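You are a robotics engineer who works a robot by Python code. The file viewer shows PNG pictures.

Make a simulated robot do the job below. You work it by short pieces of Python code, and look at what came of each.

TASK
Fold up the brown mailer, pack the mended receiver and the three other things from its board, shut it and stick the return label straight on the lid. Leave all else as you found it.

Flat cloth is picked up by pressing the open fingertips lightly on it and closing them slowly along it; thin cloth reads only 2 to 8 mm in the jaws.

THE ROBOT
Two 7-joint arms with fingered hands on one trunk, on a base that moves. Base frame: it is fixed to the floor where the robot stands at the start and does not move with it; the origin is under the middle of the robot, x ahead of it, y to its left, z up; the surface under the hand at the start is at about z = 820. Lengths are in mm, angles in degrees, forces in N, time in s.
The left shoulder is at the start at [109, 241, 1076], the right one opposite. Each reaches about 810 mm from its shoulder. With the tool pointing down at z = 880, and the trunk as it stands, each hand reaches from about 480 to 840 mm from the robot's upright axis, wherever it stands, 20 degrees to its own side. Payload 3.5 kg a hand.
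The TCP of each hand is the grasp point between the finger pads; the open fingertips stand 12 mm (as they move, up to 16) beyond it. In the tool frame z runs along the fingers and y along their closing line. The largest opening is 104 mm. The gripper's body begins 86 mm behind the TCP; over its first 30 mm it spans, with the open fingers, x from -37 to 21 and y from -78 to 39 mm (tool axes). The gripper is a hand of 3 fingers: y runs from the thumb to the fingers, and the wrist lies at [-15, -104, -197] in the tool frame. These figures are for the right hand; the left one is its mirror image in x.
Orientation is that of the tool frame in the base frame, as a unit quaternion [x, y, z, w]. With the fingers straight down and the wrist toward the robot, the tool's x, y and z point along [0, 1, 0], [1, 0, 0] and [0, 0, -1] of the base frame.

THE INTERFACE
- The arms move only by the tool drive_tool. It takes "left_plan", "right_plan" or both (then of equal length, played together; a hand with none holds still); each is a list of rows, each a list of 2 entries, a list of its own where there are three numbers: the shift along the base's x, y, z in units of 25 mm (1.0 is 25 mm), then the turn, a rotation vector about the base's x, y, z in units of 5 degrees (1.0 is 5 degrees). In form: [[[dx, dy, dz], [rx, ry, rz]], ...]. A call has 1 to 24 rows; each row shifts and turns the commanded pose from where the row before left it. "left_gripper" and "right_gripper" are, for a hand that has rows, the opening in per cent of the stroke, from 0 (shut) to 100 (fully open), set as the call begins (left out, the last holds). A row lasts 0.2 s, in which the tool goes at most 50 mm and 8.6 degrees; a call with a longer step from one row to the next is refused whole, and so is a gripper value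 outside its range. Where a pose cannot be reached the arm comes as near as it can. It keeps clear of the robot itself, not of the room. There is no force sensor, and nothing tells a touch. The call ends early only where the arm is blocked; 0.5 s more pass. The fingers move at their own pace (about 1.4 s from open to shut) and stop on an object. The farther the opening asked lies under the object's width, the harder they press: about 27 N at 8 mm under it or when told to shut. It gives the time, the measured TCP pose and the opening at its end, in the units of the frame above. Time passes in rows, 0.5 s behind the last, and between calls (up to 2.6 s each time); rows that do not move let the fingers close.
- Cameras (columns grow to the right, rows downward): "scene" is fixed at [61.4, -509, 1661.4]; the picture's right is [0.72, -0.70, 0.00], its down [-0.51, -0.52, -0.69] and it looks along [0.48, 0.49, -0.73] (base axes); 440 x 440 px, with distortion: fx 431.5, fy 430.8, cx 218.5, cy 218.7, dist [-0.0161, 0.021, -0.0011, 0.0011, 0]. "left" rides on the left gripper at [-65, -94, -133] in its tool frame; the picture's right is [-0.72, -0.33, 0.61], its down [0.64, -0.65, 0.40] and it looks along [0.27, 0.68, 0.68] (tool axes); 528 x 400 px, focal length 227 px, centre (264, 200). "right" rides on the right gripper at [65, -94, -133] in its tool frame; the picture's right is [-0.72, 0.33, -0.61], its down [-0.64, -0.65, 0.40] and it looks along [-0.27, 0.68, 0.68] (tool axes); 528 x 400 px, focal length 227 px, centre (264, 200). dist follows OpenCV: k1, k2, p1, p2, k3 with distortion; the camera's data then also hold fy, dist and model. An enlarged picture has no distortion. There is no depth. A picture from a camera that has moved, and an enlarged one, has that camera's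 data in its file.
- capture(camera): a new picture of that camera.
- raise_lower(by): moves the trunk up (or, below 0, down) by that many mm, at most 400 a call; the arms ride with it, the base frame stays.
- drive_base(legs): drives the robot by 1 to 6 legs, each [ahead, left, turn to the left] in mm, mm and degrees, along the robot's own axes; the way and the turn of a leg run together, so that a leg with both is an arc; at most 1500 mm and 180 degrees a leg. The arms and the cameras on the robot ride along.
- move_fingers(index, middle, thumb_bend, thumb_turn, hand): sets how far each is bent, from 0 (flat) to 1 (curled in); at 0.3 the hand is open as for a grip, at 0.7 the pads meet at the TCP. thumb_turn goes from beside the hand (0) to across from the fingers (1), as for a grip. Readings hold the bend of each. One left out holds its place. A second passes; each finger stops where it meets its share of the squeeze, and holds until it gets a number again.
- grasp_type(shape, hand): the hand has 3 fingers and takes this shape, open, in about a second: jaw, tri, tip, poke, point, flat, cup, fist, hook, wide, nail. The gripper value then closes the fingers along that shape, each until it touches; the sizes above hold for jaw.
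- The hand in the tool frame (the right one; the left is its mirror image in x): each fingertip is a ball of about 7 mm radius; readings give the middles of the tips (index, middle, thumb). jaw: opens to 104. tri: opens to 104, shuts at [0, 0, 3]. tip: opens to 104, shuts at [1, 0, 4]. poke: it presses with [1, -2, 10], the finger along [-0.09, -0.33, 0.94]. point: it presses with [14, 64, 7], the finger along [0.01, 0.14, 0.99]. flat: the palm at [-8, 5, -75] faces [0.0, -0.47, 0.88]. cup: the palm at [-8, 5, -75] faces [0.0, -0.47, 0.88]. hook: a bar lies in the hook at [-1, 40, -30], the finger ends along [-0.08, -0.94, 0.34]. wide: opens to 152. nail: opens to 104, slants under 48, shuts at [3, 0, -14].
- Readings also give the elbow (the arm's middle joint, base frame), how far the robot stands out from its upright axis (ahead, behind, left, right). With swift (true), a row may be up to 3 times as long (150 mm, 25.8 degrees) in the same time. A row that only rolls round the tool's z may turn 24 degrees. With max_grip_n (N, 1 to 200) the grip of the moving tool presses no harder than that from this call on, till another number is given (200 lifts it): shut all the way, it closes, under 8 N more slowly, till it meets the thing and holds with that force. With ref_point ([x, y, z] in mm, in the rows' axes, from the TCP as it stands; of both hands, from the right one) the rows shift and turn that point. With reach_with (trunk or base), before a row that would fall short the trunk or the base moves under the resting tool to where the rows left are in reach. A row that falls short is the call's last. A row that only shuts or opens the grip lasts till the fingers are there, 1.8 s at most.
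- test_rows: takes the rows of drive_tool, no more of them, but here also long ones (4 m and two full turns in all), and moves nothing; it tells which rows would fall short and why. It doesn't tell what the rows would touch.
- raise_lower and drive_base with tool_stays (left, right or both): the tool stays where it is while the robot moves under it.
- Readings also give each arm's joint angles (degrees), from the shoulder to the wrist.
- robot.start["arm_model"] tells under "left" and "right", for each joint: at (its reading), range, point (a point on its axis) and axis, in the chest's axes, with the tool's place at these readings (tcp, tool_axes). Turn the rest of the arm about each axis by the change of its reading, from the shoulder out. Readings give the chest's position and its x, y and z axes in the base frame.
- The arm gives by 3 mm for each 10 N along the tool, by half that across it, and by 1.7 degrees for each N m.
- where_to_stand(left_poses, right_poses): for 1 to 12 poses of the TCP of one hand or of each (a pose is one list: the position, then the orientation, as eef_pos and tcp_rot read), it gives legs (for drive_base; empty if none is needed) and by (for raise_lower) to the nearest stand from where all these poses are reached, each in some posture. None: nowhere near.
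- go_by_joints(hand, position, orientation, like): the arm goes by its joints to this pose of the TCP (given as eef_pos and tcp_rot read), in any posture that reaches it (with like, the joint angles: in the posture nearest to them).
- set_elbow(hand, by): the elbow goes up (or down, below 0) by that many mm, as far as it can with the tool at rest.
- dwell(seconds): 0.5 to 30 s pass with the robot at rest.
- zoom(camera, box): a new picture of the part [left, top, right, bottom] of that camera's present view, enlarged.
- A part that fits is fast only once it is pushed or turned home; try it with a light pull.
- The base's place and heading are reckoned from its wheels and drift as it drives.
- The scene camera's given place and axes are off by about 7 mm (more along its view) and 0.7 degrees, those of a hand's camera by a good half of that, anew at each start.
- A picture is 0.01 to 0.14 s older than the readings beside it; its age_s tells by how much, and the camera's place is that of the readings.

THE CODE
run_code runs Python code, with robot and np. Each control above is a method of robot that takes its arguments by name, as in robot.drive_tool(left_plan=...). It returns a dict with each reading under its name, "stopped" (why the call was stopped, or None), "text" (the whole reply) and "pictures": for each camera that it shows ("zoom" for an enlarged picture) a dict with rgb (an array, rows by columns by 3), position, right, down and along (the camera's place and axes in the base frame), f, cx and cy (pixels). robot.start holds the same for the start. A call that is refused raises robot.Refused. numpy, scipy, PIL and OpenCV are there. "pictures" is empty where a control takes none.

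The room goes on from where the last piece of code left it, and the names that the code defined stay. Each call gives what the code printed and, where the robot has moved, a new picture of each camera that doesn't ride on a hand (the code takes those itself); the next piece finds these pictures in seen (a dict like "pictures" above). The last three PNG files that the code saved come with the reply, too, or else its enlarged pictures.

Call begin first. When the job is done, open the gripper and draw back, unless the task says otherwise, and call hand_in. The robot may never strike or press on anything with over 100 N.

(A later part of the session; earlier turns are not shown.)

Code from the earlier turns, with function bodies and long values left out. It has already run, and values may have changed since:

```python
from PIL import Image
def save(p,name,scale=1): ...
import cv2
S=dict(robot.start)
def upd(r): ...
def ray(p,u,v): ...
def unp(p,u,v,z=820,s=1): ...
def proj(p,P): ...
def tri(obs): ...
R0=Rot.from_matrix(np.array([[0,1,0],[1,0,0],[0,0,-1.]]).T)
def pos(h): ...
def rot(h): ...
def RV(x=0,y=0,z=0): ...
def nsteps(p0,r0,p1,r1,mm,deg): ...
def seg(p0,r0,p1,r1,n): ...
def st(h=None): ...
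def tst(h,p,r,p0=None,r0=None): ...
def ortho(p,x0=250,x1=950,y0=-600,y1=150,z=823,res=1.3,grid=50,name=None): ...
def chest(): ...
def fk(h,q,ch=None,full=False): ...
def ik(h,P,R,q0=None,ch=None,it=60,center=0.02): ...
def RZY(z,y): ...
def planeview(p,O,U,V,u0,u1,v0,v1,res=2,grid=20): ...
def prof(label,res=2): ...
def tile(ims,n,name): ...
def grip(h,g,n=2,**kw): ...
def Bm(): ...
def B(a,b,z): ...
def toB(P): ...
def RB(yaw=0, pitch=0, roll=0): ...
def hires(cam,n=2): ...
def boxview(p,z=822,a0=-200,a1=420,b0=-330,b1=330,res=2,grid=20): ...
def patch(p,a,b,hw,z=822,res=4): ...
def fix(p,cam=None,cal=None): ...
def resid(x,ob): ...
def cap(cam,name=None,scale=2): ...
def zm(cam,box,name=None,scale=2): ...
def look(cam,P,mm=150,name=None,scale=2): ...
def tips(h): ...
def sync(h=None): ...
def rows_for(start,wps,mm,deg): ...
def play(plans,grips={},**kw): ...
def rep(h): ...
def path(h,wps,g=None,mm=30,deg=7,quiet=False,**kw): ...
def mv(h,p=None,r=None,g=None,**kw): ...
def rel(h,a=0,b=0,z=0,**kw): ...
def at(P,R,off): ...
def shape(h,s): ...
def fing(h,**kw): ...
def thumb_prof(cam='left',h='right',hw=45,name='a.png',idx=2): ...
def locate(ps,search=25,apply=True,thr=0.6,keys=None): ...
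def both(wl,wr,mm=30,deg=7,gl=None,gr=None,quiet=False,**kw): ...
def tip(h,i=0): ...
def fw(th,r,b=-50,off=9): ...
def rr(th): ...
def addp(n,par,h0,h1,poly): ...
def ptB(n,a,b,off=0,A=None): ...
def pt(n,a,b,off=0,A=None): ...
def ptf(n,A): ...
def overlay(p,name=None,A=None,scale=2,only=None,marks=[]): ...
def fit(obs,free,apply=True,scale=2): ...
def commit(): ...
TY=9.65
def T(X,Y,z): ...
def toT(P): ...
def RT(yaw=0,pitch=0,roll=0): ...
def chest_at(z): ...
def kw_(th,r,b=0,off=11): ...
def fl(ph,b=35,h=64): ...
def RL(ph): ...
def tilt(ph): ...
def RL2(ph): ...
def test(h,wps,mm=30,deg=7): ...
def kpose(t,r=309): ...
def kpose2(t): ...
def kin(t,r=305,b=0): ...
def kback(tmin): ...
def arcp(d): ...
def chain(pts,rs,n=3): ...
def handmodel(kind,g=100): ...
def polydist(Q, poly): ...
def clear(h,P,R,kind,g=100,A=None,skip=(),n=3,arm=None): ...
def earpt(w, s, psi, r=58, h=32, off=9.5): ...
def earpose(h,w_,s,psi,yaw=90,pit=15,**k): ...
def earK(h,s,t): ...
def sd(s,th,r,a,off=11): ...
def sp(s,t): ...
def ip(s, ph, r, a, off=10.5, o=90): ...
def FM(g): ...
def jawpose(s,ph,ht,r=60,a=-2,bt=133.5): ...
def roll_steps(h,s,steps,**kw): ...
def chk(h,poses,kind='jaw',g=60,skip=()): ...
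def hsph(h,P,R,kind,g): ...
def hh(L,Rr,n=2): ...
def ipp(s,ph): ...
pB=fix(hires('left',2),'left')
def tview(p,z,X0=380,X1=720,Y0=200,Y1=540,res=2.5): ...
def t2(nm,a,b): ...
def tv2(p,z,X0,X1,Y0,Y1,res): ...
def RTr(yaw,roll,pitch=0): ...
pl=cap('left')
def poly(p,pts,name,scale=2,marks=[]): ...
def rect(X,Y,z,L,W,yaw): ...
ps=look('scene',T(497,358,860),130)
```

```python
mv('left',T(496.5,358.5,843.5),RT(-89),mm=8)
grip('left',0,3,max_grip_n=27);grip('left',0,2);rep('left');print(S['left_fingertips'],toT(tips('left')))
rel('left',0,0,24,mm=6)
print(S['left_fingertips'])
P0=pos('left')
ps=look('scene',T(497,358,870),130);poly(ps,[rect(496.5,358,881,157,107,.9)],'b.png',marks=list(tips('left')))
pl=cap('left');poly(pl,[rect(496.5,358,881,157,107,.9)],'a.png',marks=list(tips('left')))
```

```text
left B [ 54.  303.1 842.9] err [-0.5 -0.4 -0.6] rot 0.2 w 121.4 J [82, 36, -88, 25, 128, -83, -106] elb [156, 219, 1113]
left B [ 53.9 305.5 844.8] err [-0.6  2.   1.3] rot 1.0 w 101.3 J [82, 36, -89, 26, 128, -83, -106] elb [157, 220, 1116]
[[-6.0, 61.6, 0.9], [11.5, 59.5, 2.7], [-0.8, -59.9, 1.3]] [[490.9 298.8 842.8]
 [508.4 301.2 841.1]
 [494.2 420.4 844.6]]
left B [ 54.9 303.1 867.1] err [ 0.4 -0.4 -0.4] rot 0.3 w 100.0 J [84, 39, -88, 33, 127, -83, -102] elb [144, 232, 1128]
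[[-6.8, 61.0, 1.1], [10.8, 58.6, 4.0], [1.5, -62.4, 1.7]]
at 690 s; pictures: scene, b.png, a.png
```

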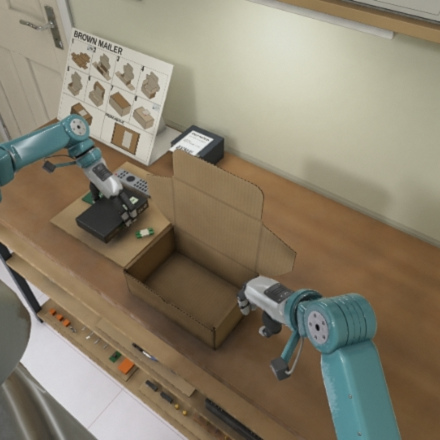

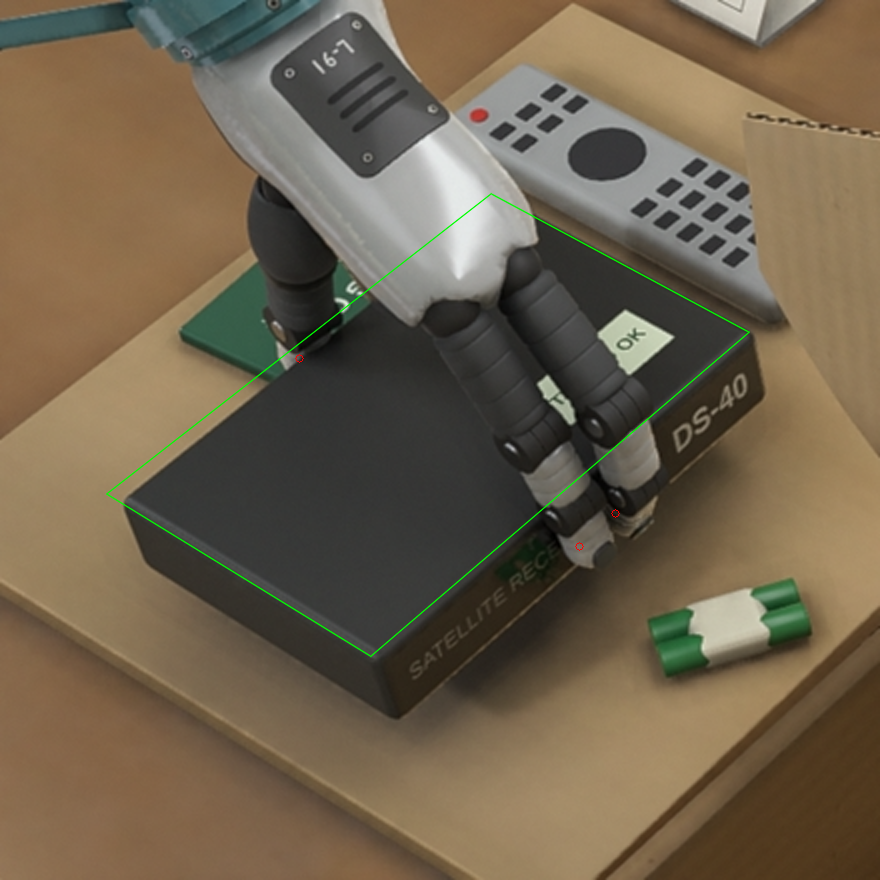

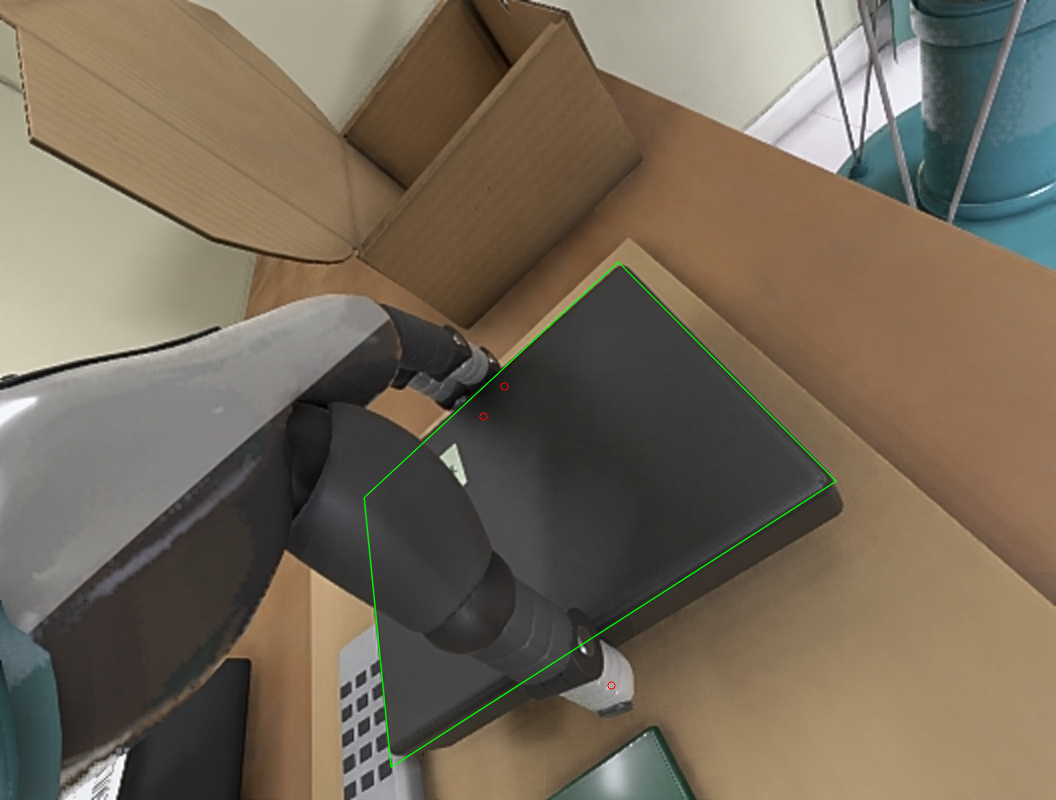

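```python
path('left',[(T(490,358,968),RT(-89)),(T(425,358,968),RT(-89))],mm=18,quiet=True);print(S['left_grip_width'],S['left_fingertips'])
path('left',[(T(425,345,968),RT(-45)),(T(425,300,968),RT(0))],mm=18,deg=5);print(S['left_grip_width'],S['left_fingertips'])
path('left',[(B(-15,20,968),RB(0)),(B(-3,0,965),RB(0))],mm=18);print(S['left_grip_width'],S['left_fingertips'],toB(tips('left')))
pr=cap('right');overlay(pr,'a.png',marks=list(tips('left')))
pl=cap('left');overlay(pl,'b.png',marks=list(tips('left')))
ps=look('scene',B(0,0,920),200);overlay(ps,'c.png',marks=list(tips('left')))
```

```text
100.0 [[-5.9, 60.8, 1.6], [10.8, 58.6, 4.0], [-0.1, -61.0, 1.0]]
left B [-16.7 245.4 969.5] err [0.3 0.4 1.5] rot 0.2 w 100.0 J [100, 71, -97, 122, 56, -64, 60] elb [10, 319, 1189]
100.0 [[-5.9, 60.8, 1.6], [10.8, 58.6, 4.0], [-0.1, -61.0, 1.0]]
left B [ -1.4   0.4 966.3] err [1.6 0.4 1.3] rot 0.3 w 100.0 J [98, 26, -95, 110, 51, -83, 88] elb [192, 178, 1186]
100.0 [[-5.9, 60.8, 1.6], [10.8, 58.6, 4.0], [-0.1, -61.0, 1.0]] [[ 59.4  -5.6 964.6]
 [ 57.2  11.2 962.3]
 [-62.4   0.4 965.4]]
at 700 s; pictures: scene, a.png, b.png, c.png
```

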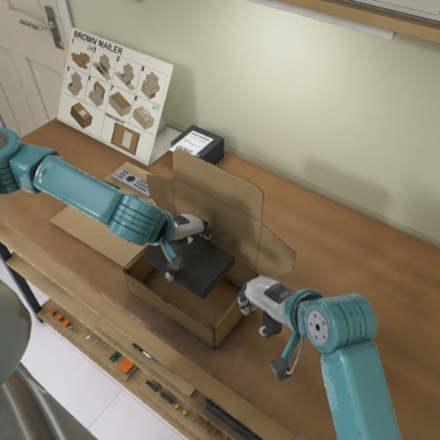

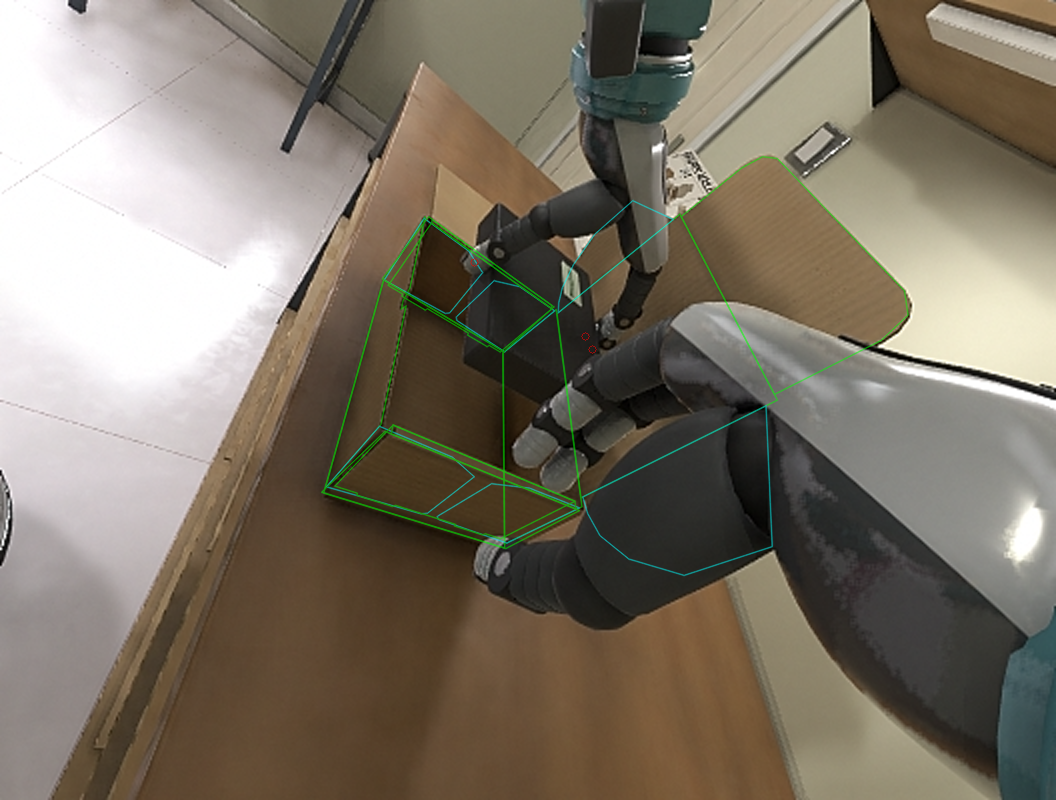

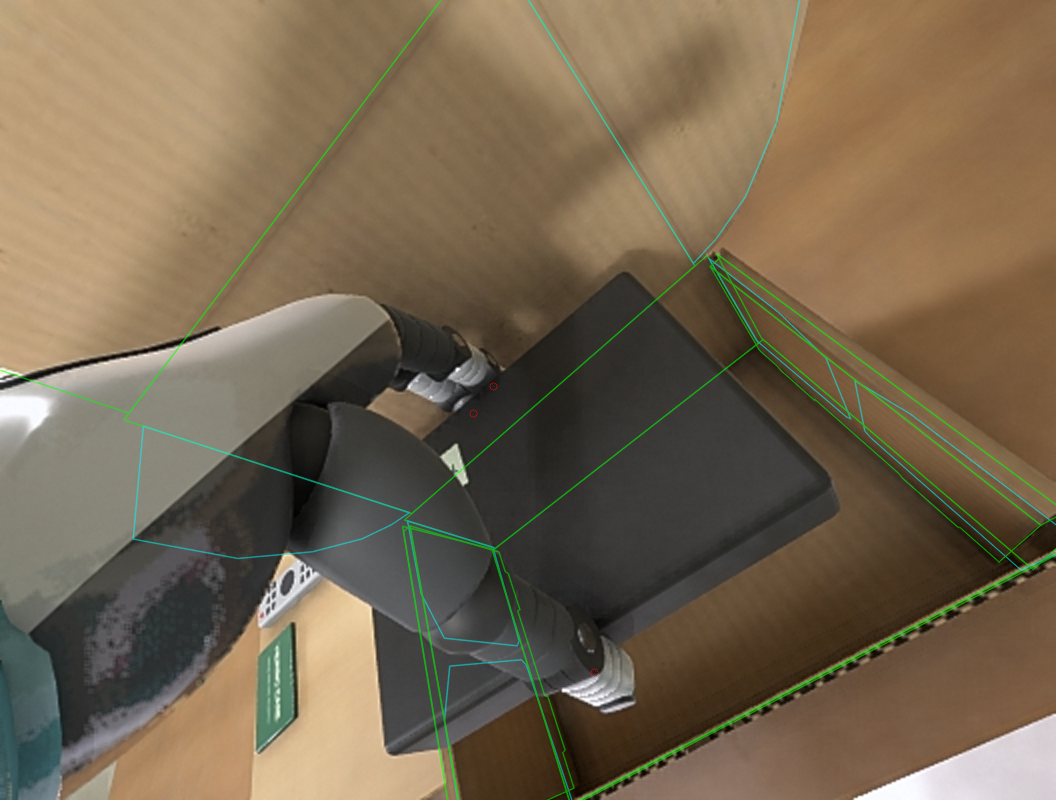

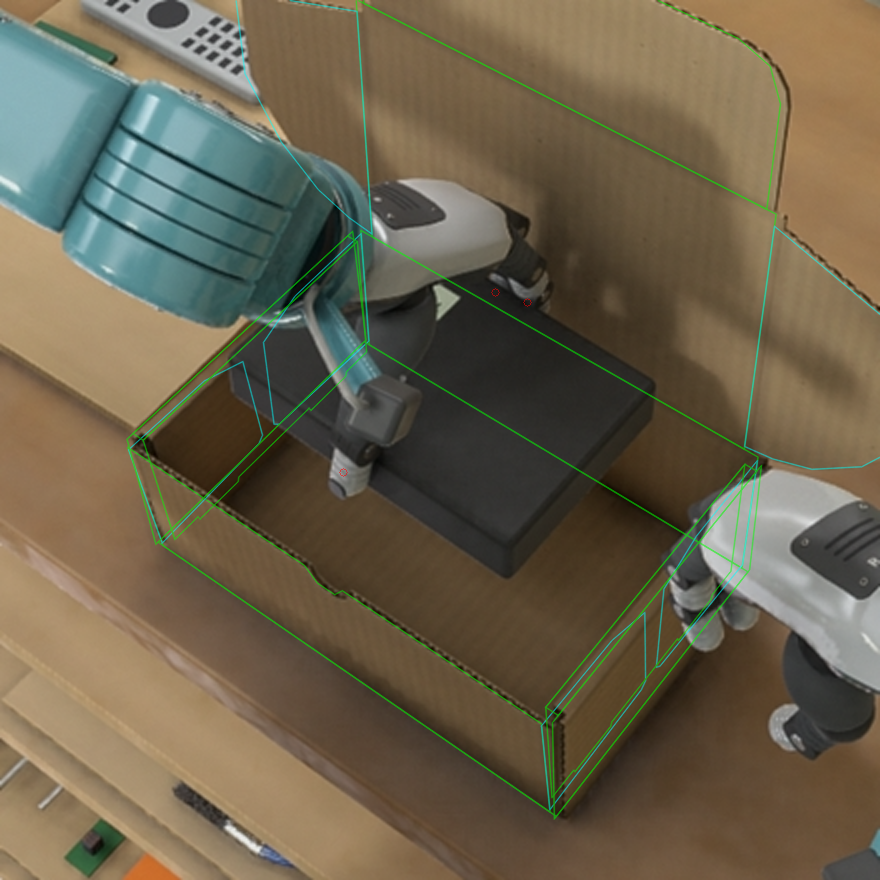

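```python
mv('left',B(-1,-2,900),RB(0),mm=10)
mv('left',B(-1,-2,852),RB(0),mm=8)
mv('left',B(-1,-2,841.5),RB(0),mm=3);print(S['left_fingertips'])
grip('left',74,4);print(S['left_grip_width'],toB(tips('left')))
mv('left',B(-1,-2,900),RB(0),mm=8,quiet=True)
mv('left',B(-5,-2,960),RB(0),mm=15,quiet=True)
mv('left',B(-40,150,1010),RB(-40),mm=25)
pr=cap('right');overlay(pr,'a.png')
pl=cap('left');overlay(pl,'b.png')
ps=look('scene',B(0,0,880),200);overlay(ps,'c.png')
```

```text
left B [ -2.2  -0.2 900.5] err [-1.2  1.8  0.5] rot 0.2 w 100.0 J [92, 25, -100, 107, 43, -79, 91] elb [194, 174, 1151]
left B [ -1.7  -2.4 852.7] err [-0.7 -0.4  0.7] rot 0.1 w 100.0 J [87, 24, -103, 103, 37, -75, 93] elb [190, 165, 1124]
left B [ -1.8  -1.3 843.5] err [-0.8  0.7  2. ] rot 0.2 w 100.0 J [85, 23, -103, 102, 36, -74, 94] elb [190, 167, 1117]
[[-5.9, 60.3, 0.4], [11.2, 59.0, 4.5], [-0.1, -60.8, 0.7]]
111.2 [[ 61.5  -7.7 843.1]
 [ 61.1   9.1 841.6]
 [-66.3  -1.8 843.7]]
left B [ -41.   151.1 1011.3] err [-1.   1.1  1.3] rot 0.5 w 111.8 J [103, 65, -92, 121, 81, -55, 20] elb [38, 311, 1200]
at 712 s; pictures: scene, a.png, b.png, c.png
```

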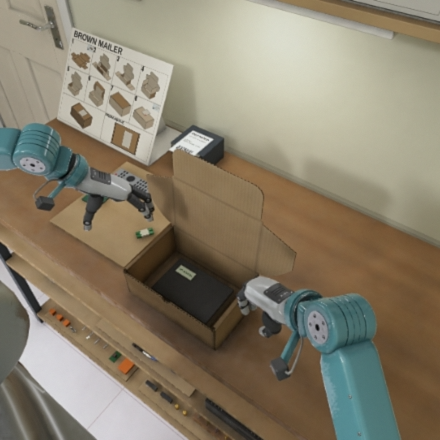

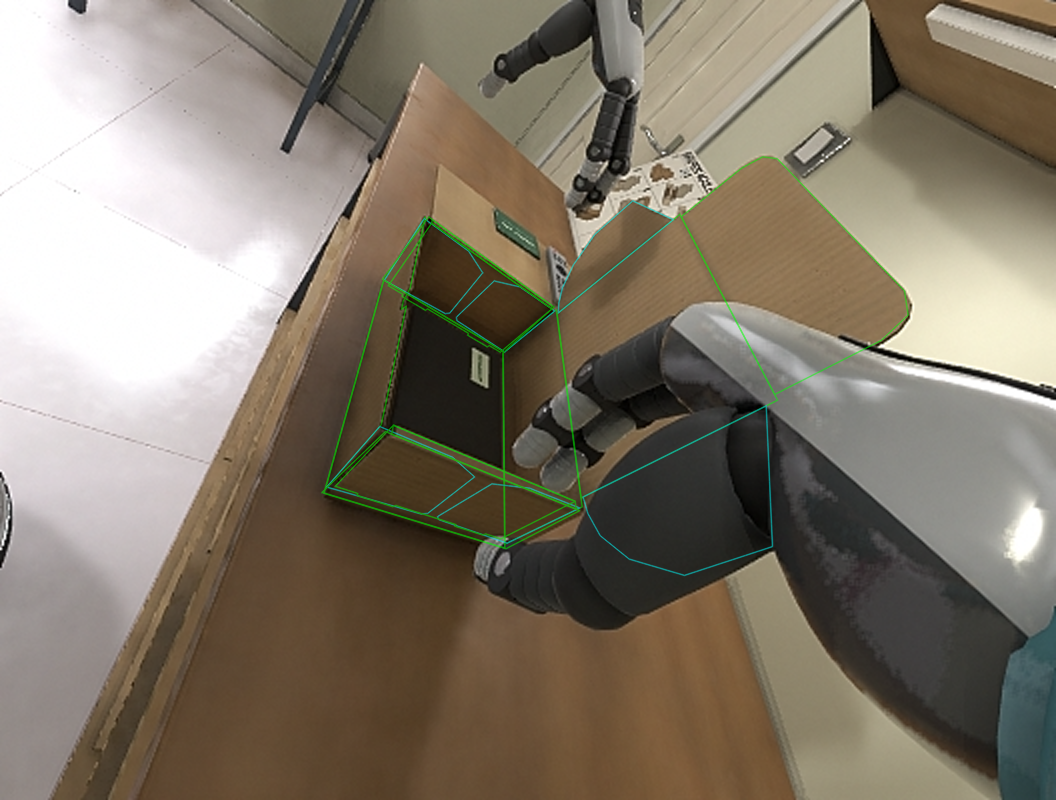

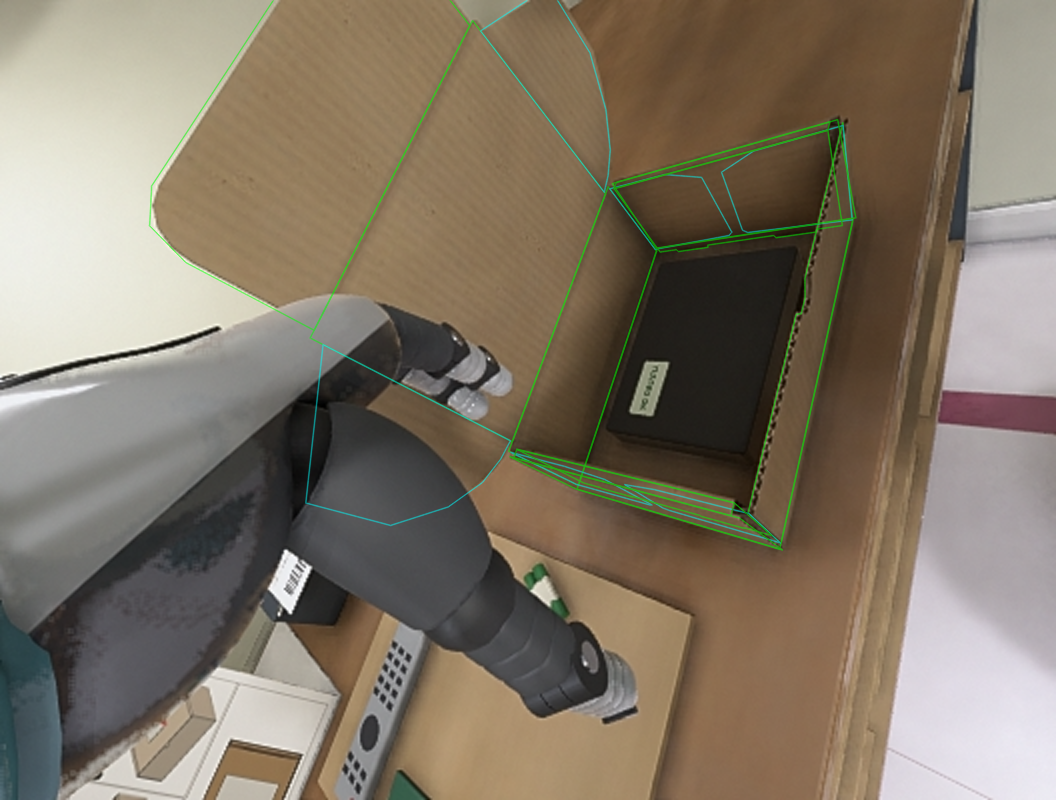

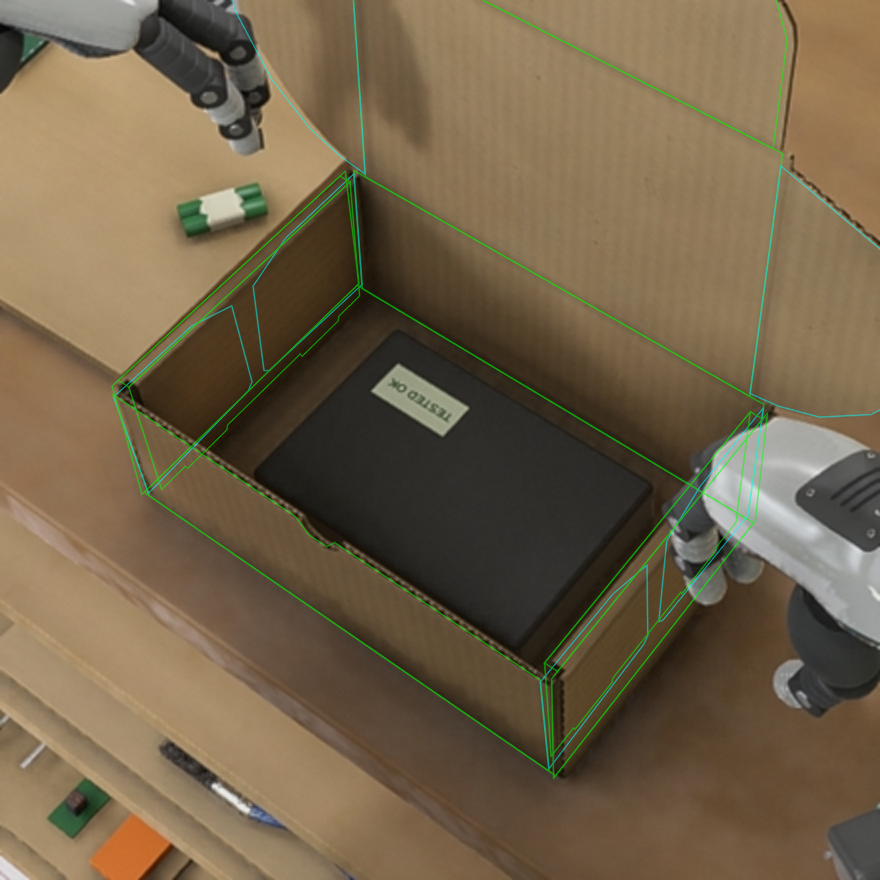

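```python
mv('left',T(440,400,980),RT(-50,0),quiet=True)
shape('left','jaw');grip('left',60,2)
mv('left',T(480,450,960),RT(-70,0));
pC=fix(hires('left',2),'left');save(pC,'a.png',1)
ps=look('scene',T(560,380,830),190)
Image.fromarray(np.vstack([tv2(pB,843,600,670,330,520,5),tv2(pC,843,600,670,330,520,5),tv2(ps,843,600,670,330,520,5)])).save('b.png')
Image.fromarray(np.hstack([tv2(pB,832,475,545,230,300,6),tv2(pC,832,475,545,230,300,6),tv2(ps,832,475,545,230,300,6)])).save('c.png')
for z in (1190,1140,1100):
    ch=chest_at(z)
    for nm,P,R_ in [('rem',T(634,424,836),RT(0)),('rem5',T(634,424,836),RT(0,5)),('card',T(548,465,834),RT(-85)),('card2',T(548,465,834),RT(5)),('bat',T(511,264,834),RT(-120)),('bat2',T(511,264,834),RT(-30)),('box',B(30,0,870),RB(0)),('boxup',B(0,0,950),RB(0))]:
        q,e,er,m,pts=ik('left',P,R_,[80,45,-85,80,90,-70,0],ch);print(z,nm,'e %.0f %.0f m %.0f'%(e,er,m),np.round(q).astype(int).tolist())
```

```text
left B [ 36.6 394.4 960.4] err [-1.4 -0.6  0.4] rot 0.5 w 63.0 J [93, 56, -87, 44, 126, -83, -85] elb [85, 290, 1171]
1190 rem e 16 1 m 0 [81, 21, -72, 2, 95, -41, -29]
1190 rem5 e 0 0 m 22 [76, 32, -68, 24, 83, -36, -14]
1190 card e 69 4 m 8 [81, 34, -66, 10, 109, -88, -114]
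1190 card2 e 0 0 m 60 [72, 55, -77, 62, 71, -39, 17]
1190 bat e 22 3 m 22 [80, 23, -73, 28, 106, -93, -118]
1190 bat2 e 0 0 m 60 [71, 51, -78, 84, 71, -42, 5]
1190 box e 0 0 m 37 [79, 23, -88, 97, 36, -78, 80]
1190 boxup e 0 0 m 30 [92, 26, -90, 109, 47, -85, 85]
1140 rem e 0 0 m 38 [84, 40, -72, 40, 77, -47, -1]
1140 rem5 e 0 0 m 47 [81, 44, -73, 49, 74, -41, 6]
1140 card e 58 2 m 17 [87, 40, -64, 19, 105, -95, -107]
1140 card2 e 0 0 m 69 [78, 62, -76, 73, 69, -46, 22]
1140 bat e 1 0 m 11 [88, 17, -70, 13, 102, -103, -123]
1140 bat2 e 0 0 m 50 [78, 56, -77, 94, 71, -48, 10]
1140 box e 0 0 m 32 [89, 25, -89, 105, 42, -83, 83]
1140 boxup e 0 0 m 27 [103, 27, -90, 113, 55, -88, 87]
1100 rem e 0 0 m 50 [89, 46, -73, 52, 74, -52, 6]
1100 rem5 e 0 0 m 57 [86, 50, -73, 59, 71, -46, 12]
1100 card e 43 1 m 16 [93, 41, -62, 20, 103, -99, -105]
1100 card2 e 0 0 m 64 [84, 67, -75, 80, 69, -51, 23]
1100 bat e 0 0 m 14 [91, 30, -73, 39, 110, -101, -108]
1100 bat2 e 0 0 m 44 [83, 60, -75, 100, 73, -53, 12]
1100 box e 0 0 m 29 [98, 26, -89, 109, 48, -86, 85]
1100 boxup e 0 0 m 25 [112, 27, -89, 115, 62, -90, 89]
at 717 s; pictures: scene, a.png, b.png, c.png
```

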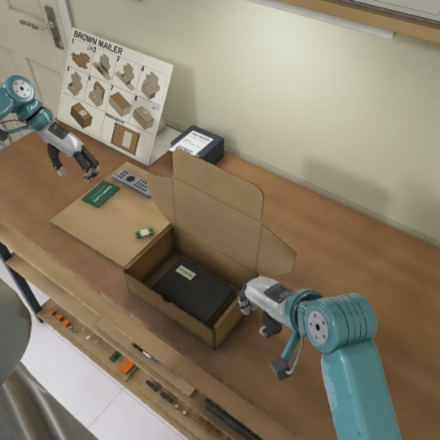

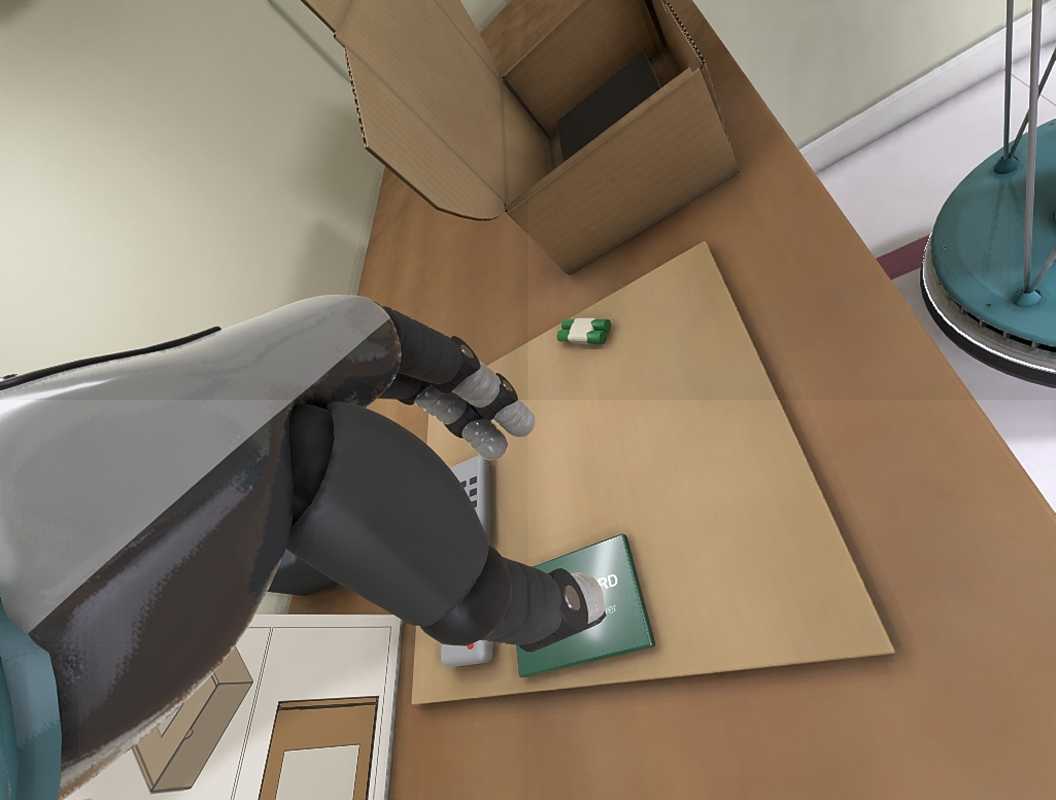

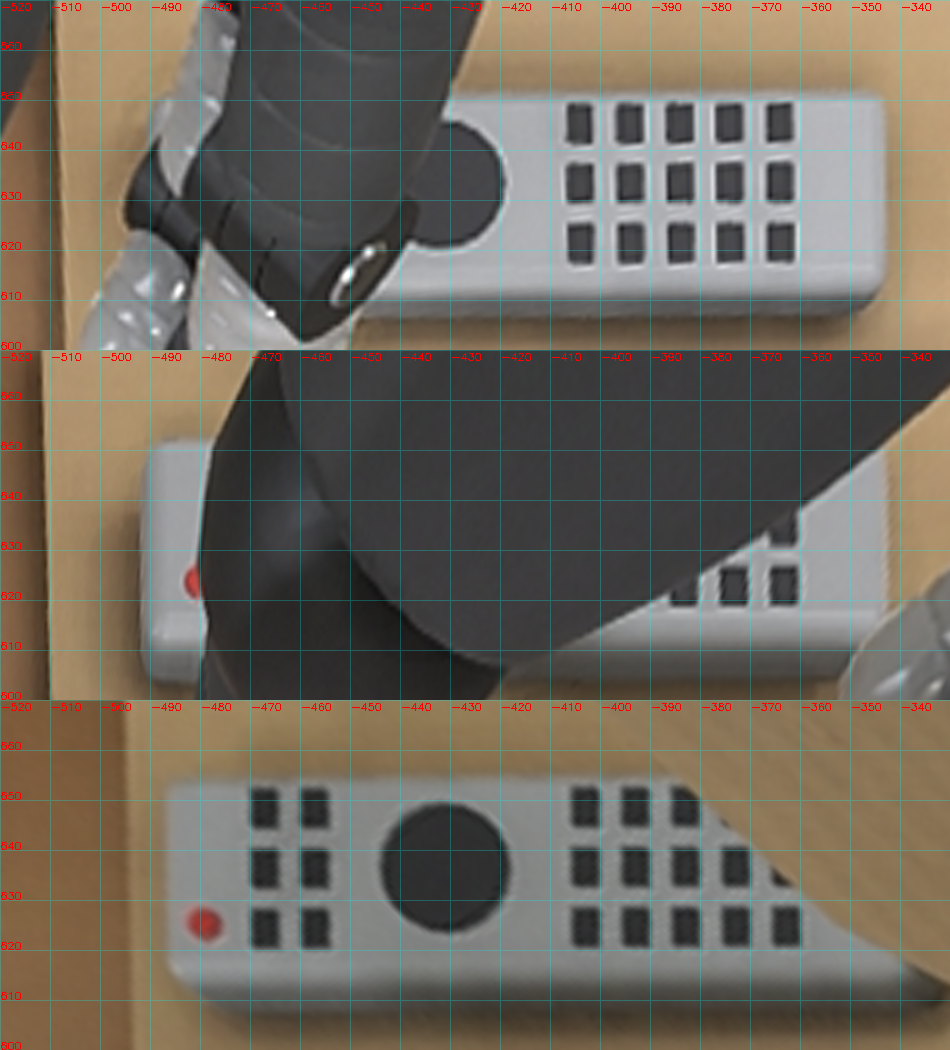

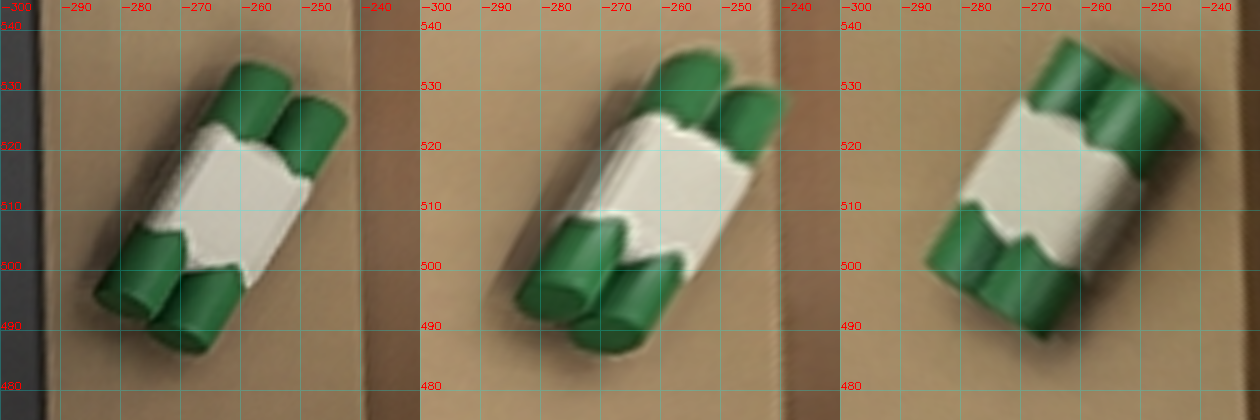

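```python
rep('right')
r=upd(robot.raise_lower(by=-65,tool_stays='both'));print(r['stopped'],S['chest position']);sync('left');sync('right');rep('left');rep('right')
path('left',[(T(540,440,930),RT(-30)),(T(620,417,900),RT(0))],g=54)
mv('left',T(634,415,862),RT(0),mm=12)
print(S['left_grip_width'],toT(tips('left')))
pl=cap('left');poly(pl,[rect(634,417,843,42,148,0),rect(548,465,831,92,61,5.5)],'a.png',marks=list(tips('left')))
ps=look('scene',T(620,417,850),120);poly(ps,[rect(634,417,843,42,148,0),rect(548,465,831,92,61,5.5)],'b.png',marks=list(tips('left')))
```

```text
right B [ -58.9 -197.6 1001.5] err [1.1 2.4 1.5] rot 0.3 w 31.0 J [54, 45, -35, 115, 85, -75, -19] elb [212, -621, 1049]
None [-33.1, -208.8, 1128.7]
left B [ 37.1 394.9 960.5] err [0. 0. 0.] rot 0.0 w 63.0 J [105, 62, -89, 54, 125, -86, -77] elb [74, 308, 1137]
right B [ -58.9 -197.6 1001.5] err [0. 0. 0.] rot 0.0 w 31.0 J [64, 45, -31, 119, 90, -81, -11] elb [246, -614, 1014]
left B [178.3 362.2 899.4] err [ 0.3  0.2 -0.6] rot 0.7 w 57.0 J [105, 49, -103, 57, 91, -46, 11] elb [136, 273, 1133]
left B [192.  360.3 861.3] err [-0.   0.3 -0.7] rot 0.6 w 57.0 J [99, 44, -101, 49, 93, -43, 6] elb [153, 253, 1106]
57.0 [[669.  408.2 857.2]
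 [668.9 426.1 855.9]
 [597.9 415.  858.1]]
at 723 s; pictures: scene, a.png, b.png
```

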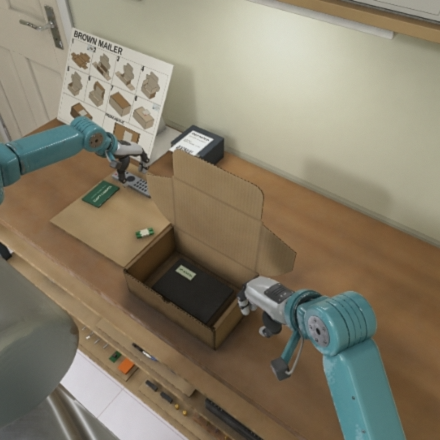

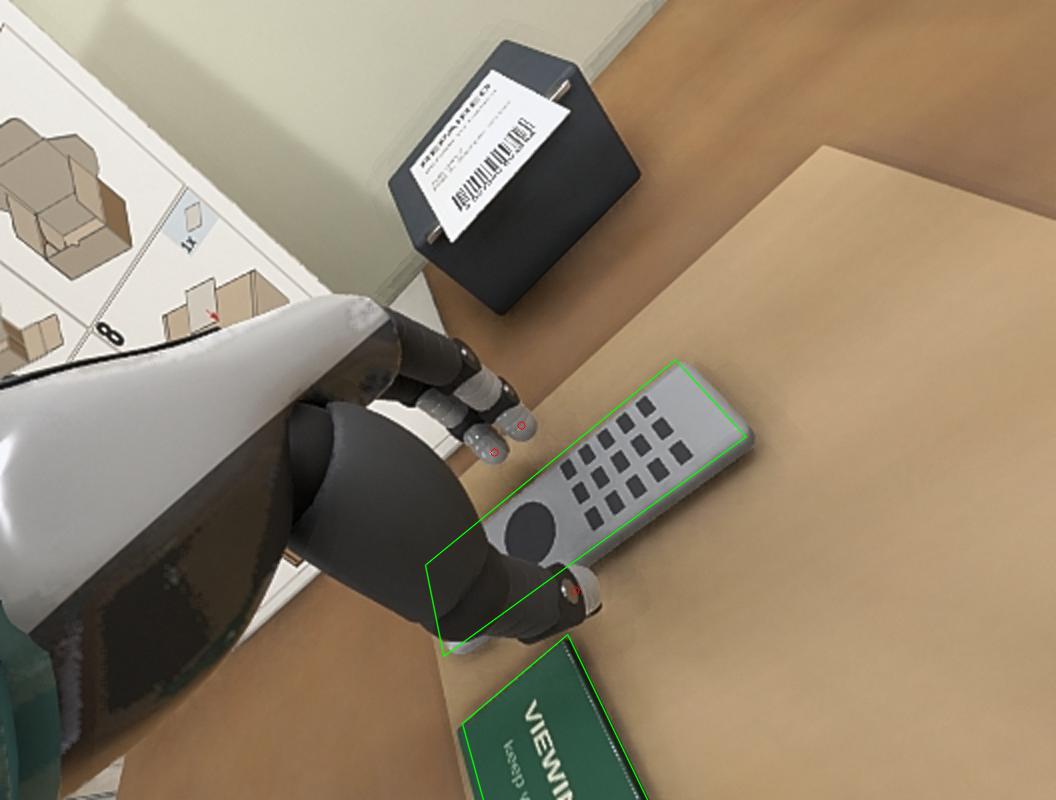

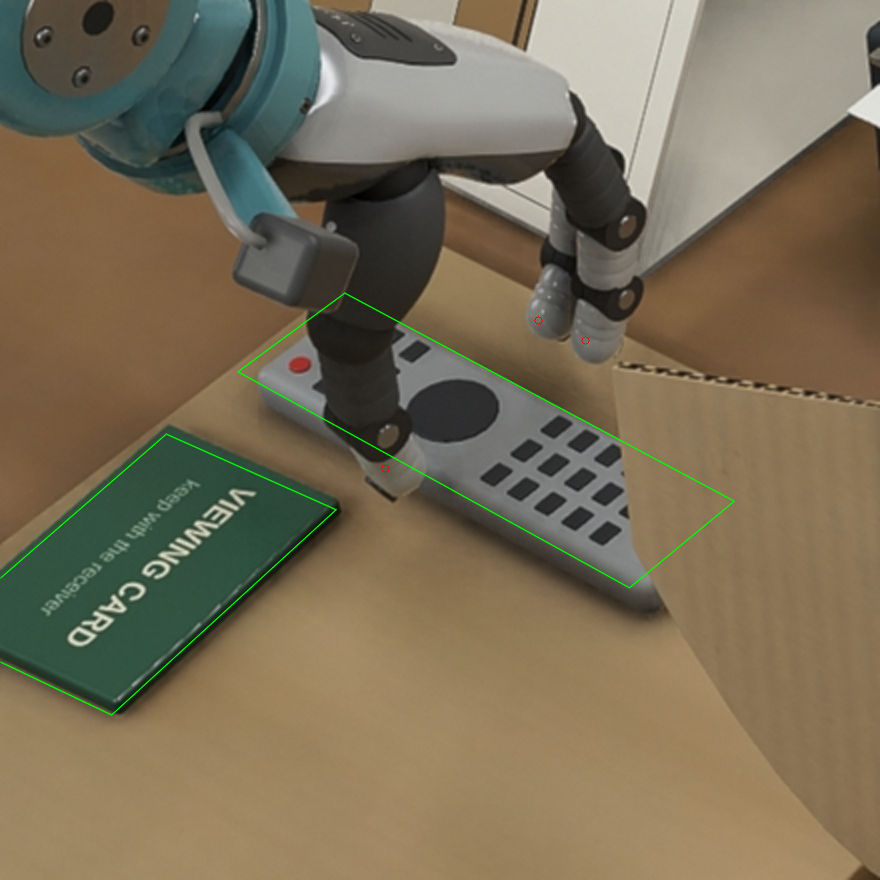

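```python
pLab1=zm('left',[170,5,350,165],'c.png')
mv('left',T(634,413.5,838.5),RT(0),mm=6)
grip('left',0,3,max_grip_n=15);grip('left',0,2);rep('left');print(toT(tips('left')))
rel('left',0,0,24,mm=6)
pl=cap('left');poly(pl,[rect(634,415,867,42,148,0)],'a.png',marks=list(tips('left')))
ps=look('scene',T(620,417,850),120);poly(ps,[rect(634,415,867,42,148,0)],'b.png',marks=list(tips('left')))
```

```text
left B [193.1 360.1 841.1] err [1.1 1.6 2.6] rot 0.4 w 56.6 J [96, 43, -100, 47, 93, -40, 6] elb [158, 255, 1097]
left B [194.4 358.6 841.5] err [2.4 0.1 3. ] rot 0.5 w 36.7 J [96, 43, -100, 47, 93, -40, 6] elb [158, 255, 1097]
[[659.8 407.  837.7]
 [660.7 424.5 837.3]
 [608.1 413.5 838.5]]
left B [193.4 358.9 861.7] err [ 1.4  0.4 -0.8] rot 0.6 w 36.3 J [99, 44, -100, 49, 92, -43, 7] elb [155, 257, 1104]
at 727 s; pictures: scene, c.png, a.png, b.png
```

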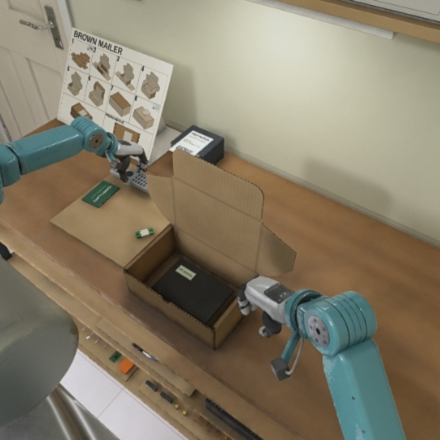

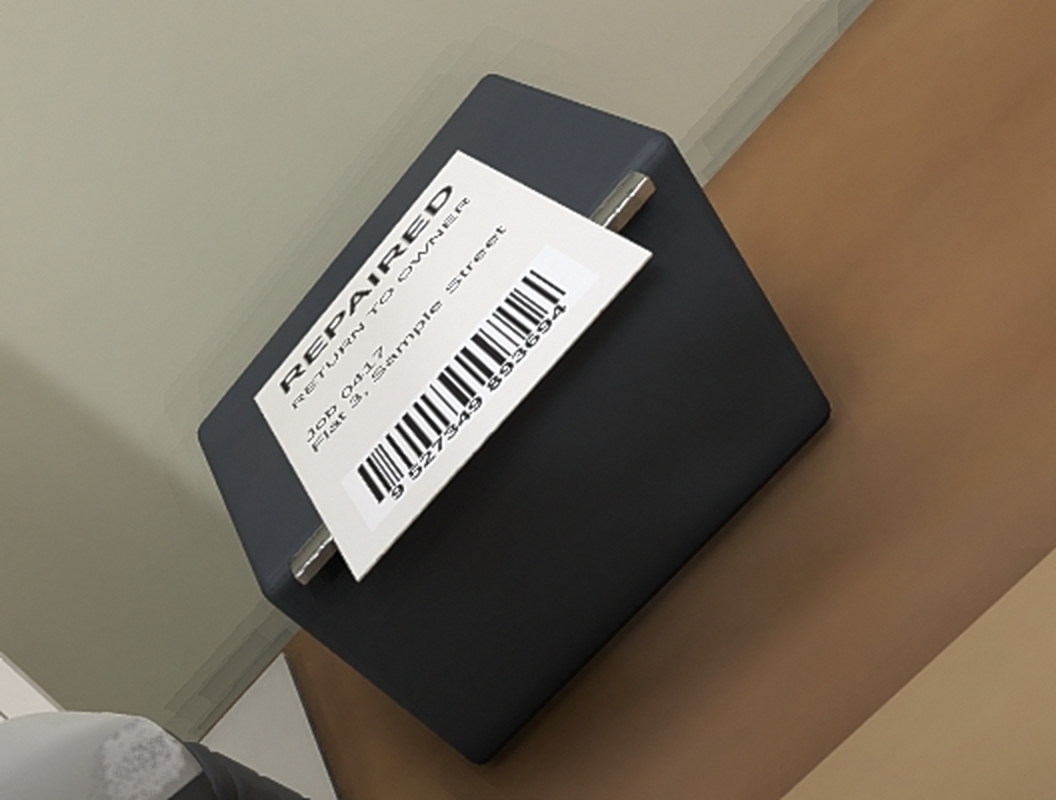

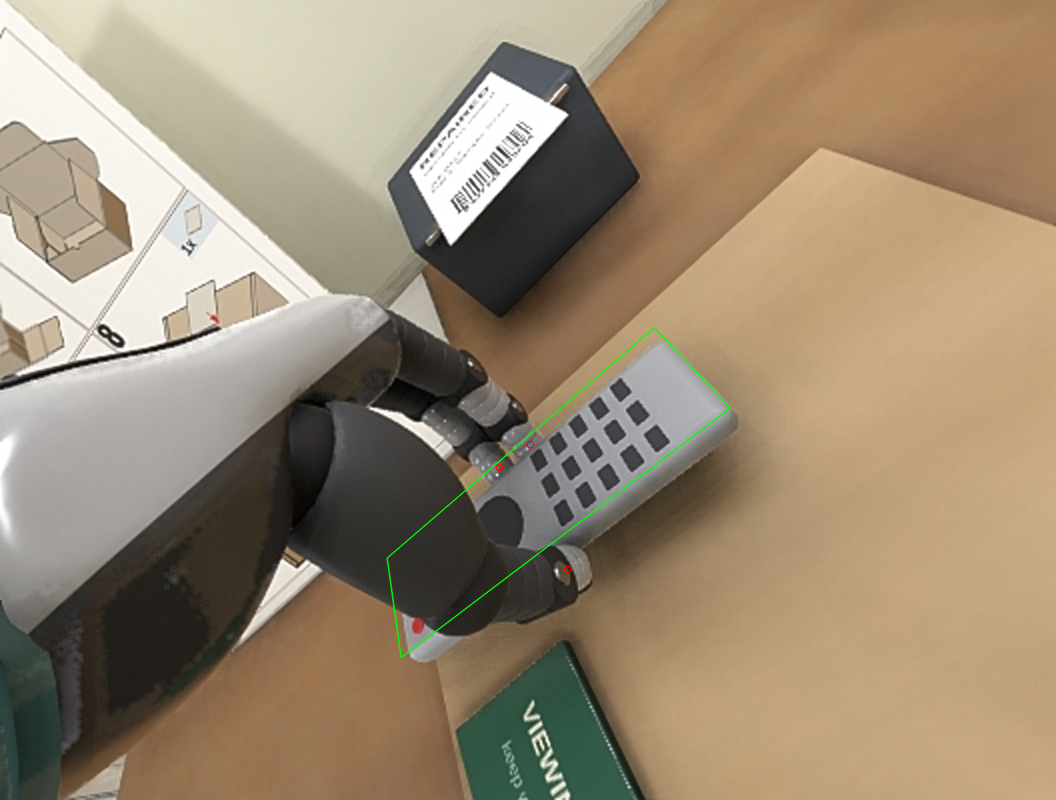

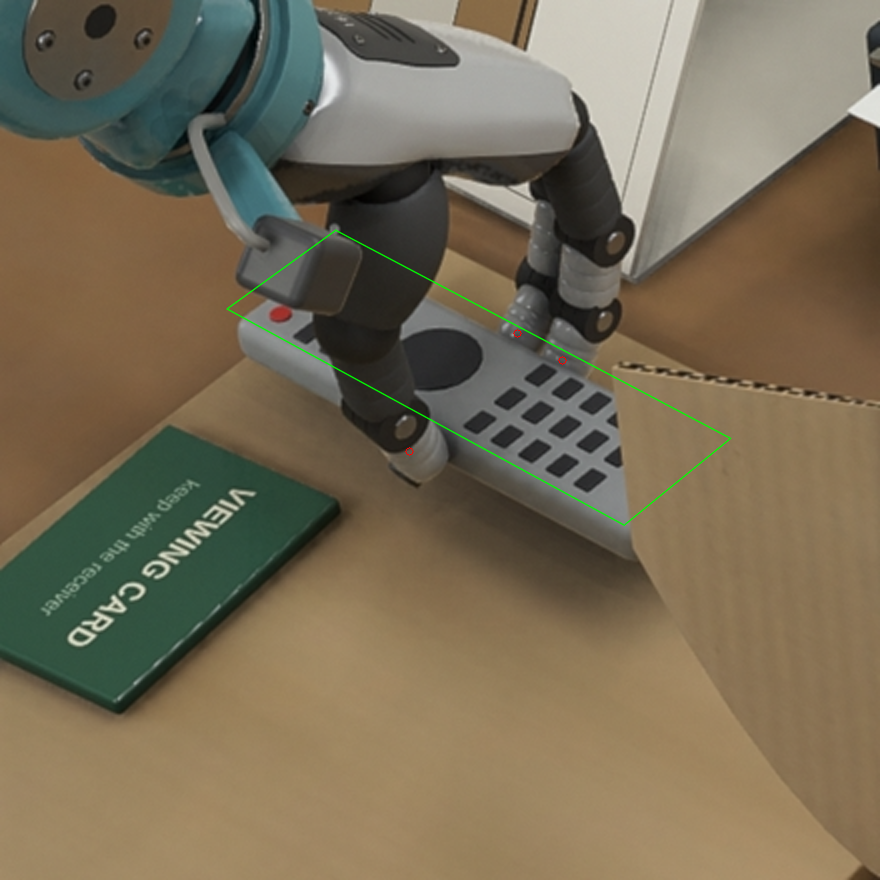

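```python
for a_ in (20,26,30): print(clear('left',B(a_,0,864),RB(0),'jaw',48,n=3))
path('left',[(T(620,414,950),RT(0)),(T(500,400,955),RT(0)),(T(435,300,955),RT(0)),(B(-5,60,955),RB(0)),(B(26,-3,950),RB(0))],mm=25)
print(S['left_grip_width'])
mv('left',B(26,-3,885),RB(0),mm=12)
pl=cap('left');overlay(pl,'a.png')
for z in (872,868,865,862):
    mv('left',B(26,-3,z),RB(0),mm=4)
    if toB(pos('left'))[2]-z>2.2: break
ps=look('scene',B(0,0,880),160,'b.png')
```

```text
middle-K 3 middle-lid 6 index-K 14
middle-K -3 middle-lid 1 index-K 8
middle-K -7 middle-lid -2 index-K 4
left B [ 25.6  -3.8 949.9] err [-0.4 -0.8 -0.1] rot 0.6 w 34.9 J [117, 25, -102, 108, 64, -77, 89] elb [212, 175, 1192]
34.9
left B [ 24.4  -2.9 883.7] err [-1.6  0.1 -1.3] rot 0.5 w 34.2 J [109, 24, -107, 108, 55, -74, 94] elb [219, 173, 1154]
left B [ 25.4  -3.5 871.5] err [-0.6 -0.5 -0.5] rot 0.5 w 34.2 J [108, 24, -108, 107, 53, -73, 94] elb [220, 171, 1145]
left B [ 25.6  -1.9 866.7] err [-0.4  1.1 -1.3] rot 0.5 w 34.1 J [107, 23, -108, 107, 52, -73, 94] elb [218, 172, 1144]
left B [ 26.   -2.8 866.3] err [-0.   0.2  1.3] rot 0.5 w 34.1 J [107, 23, -108, 107, 52, -73, 95] elb [220, 169, 1143]
left B [ 26.2  -2.8 866. ] err [0.2 0.2 4. ] rot 0.6 w 34.1 J [107, 23, -108, 107, 51, -73, 95] elb [219, 170, 1142]
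at 737 s; pictures: scene, a.png, b.png
```

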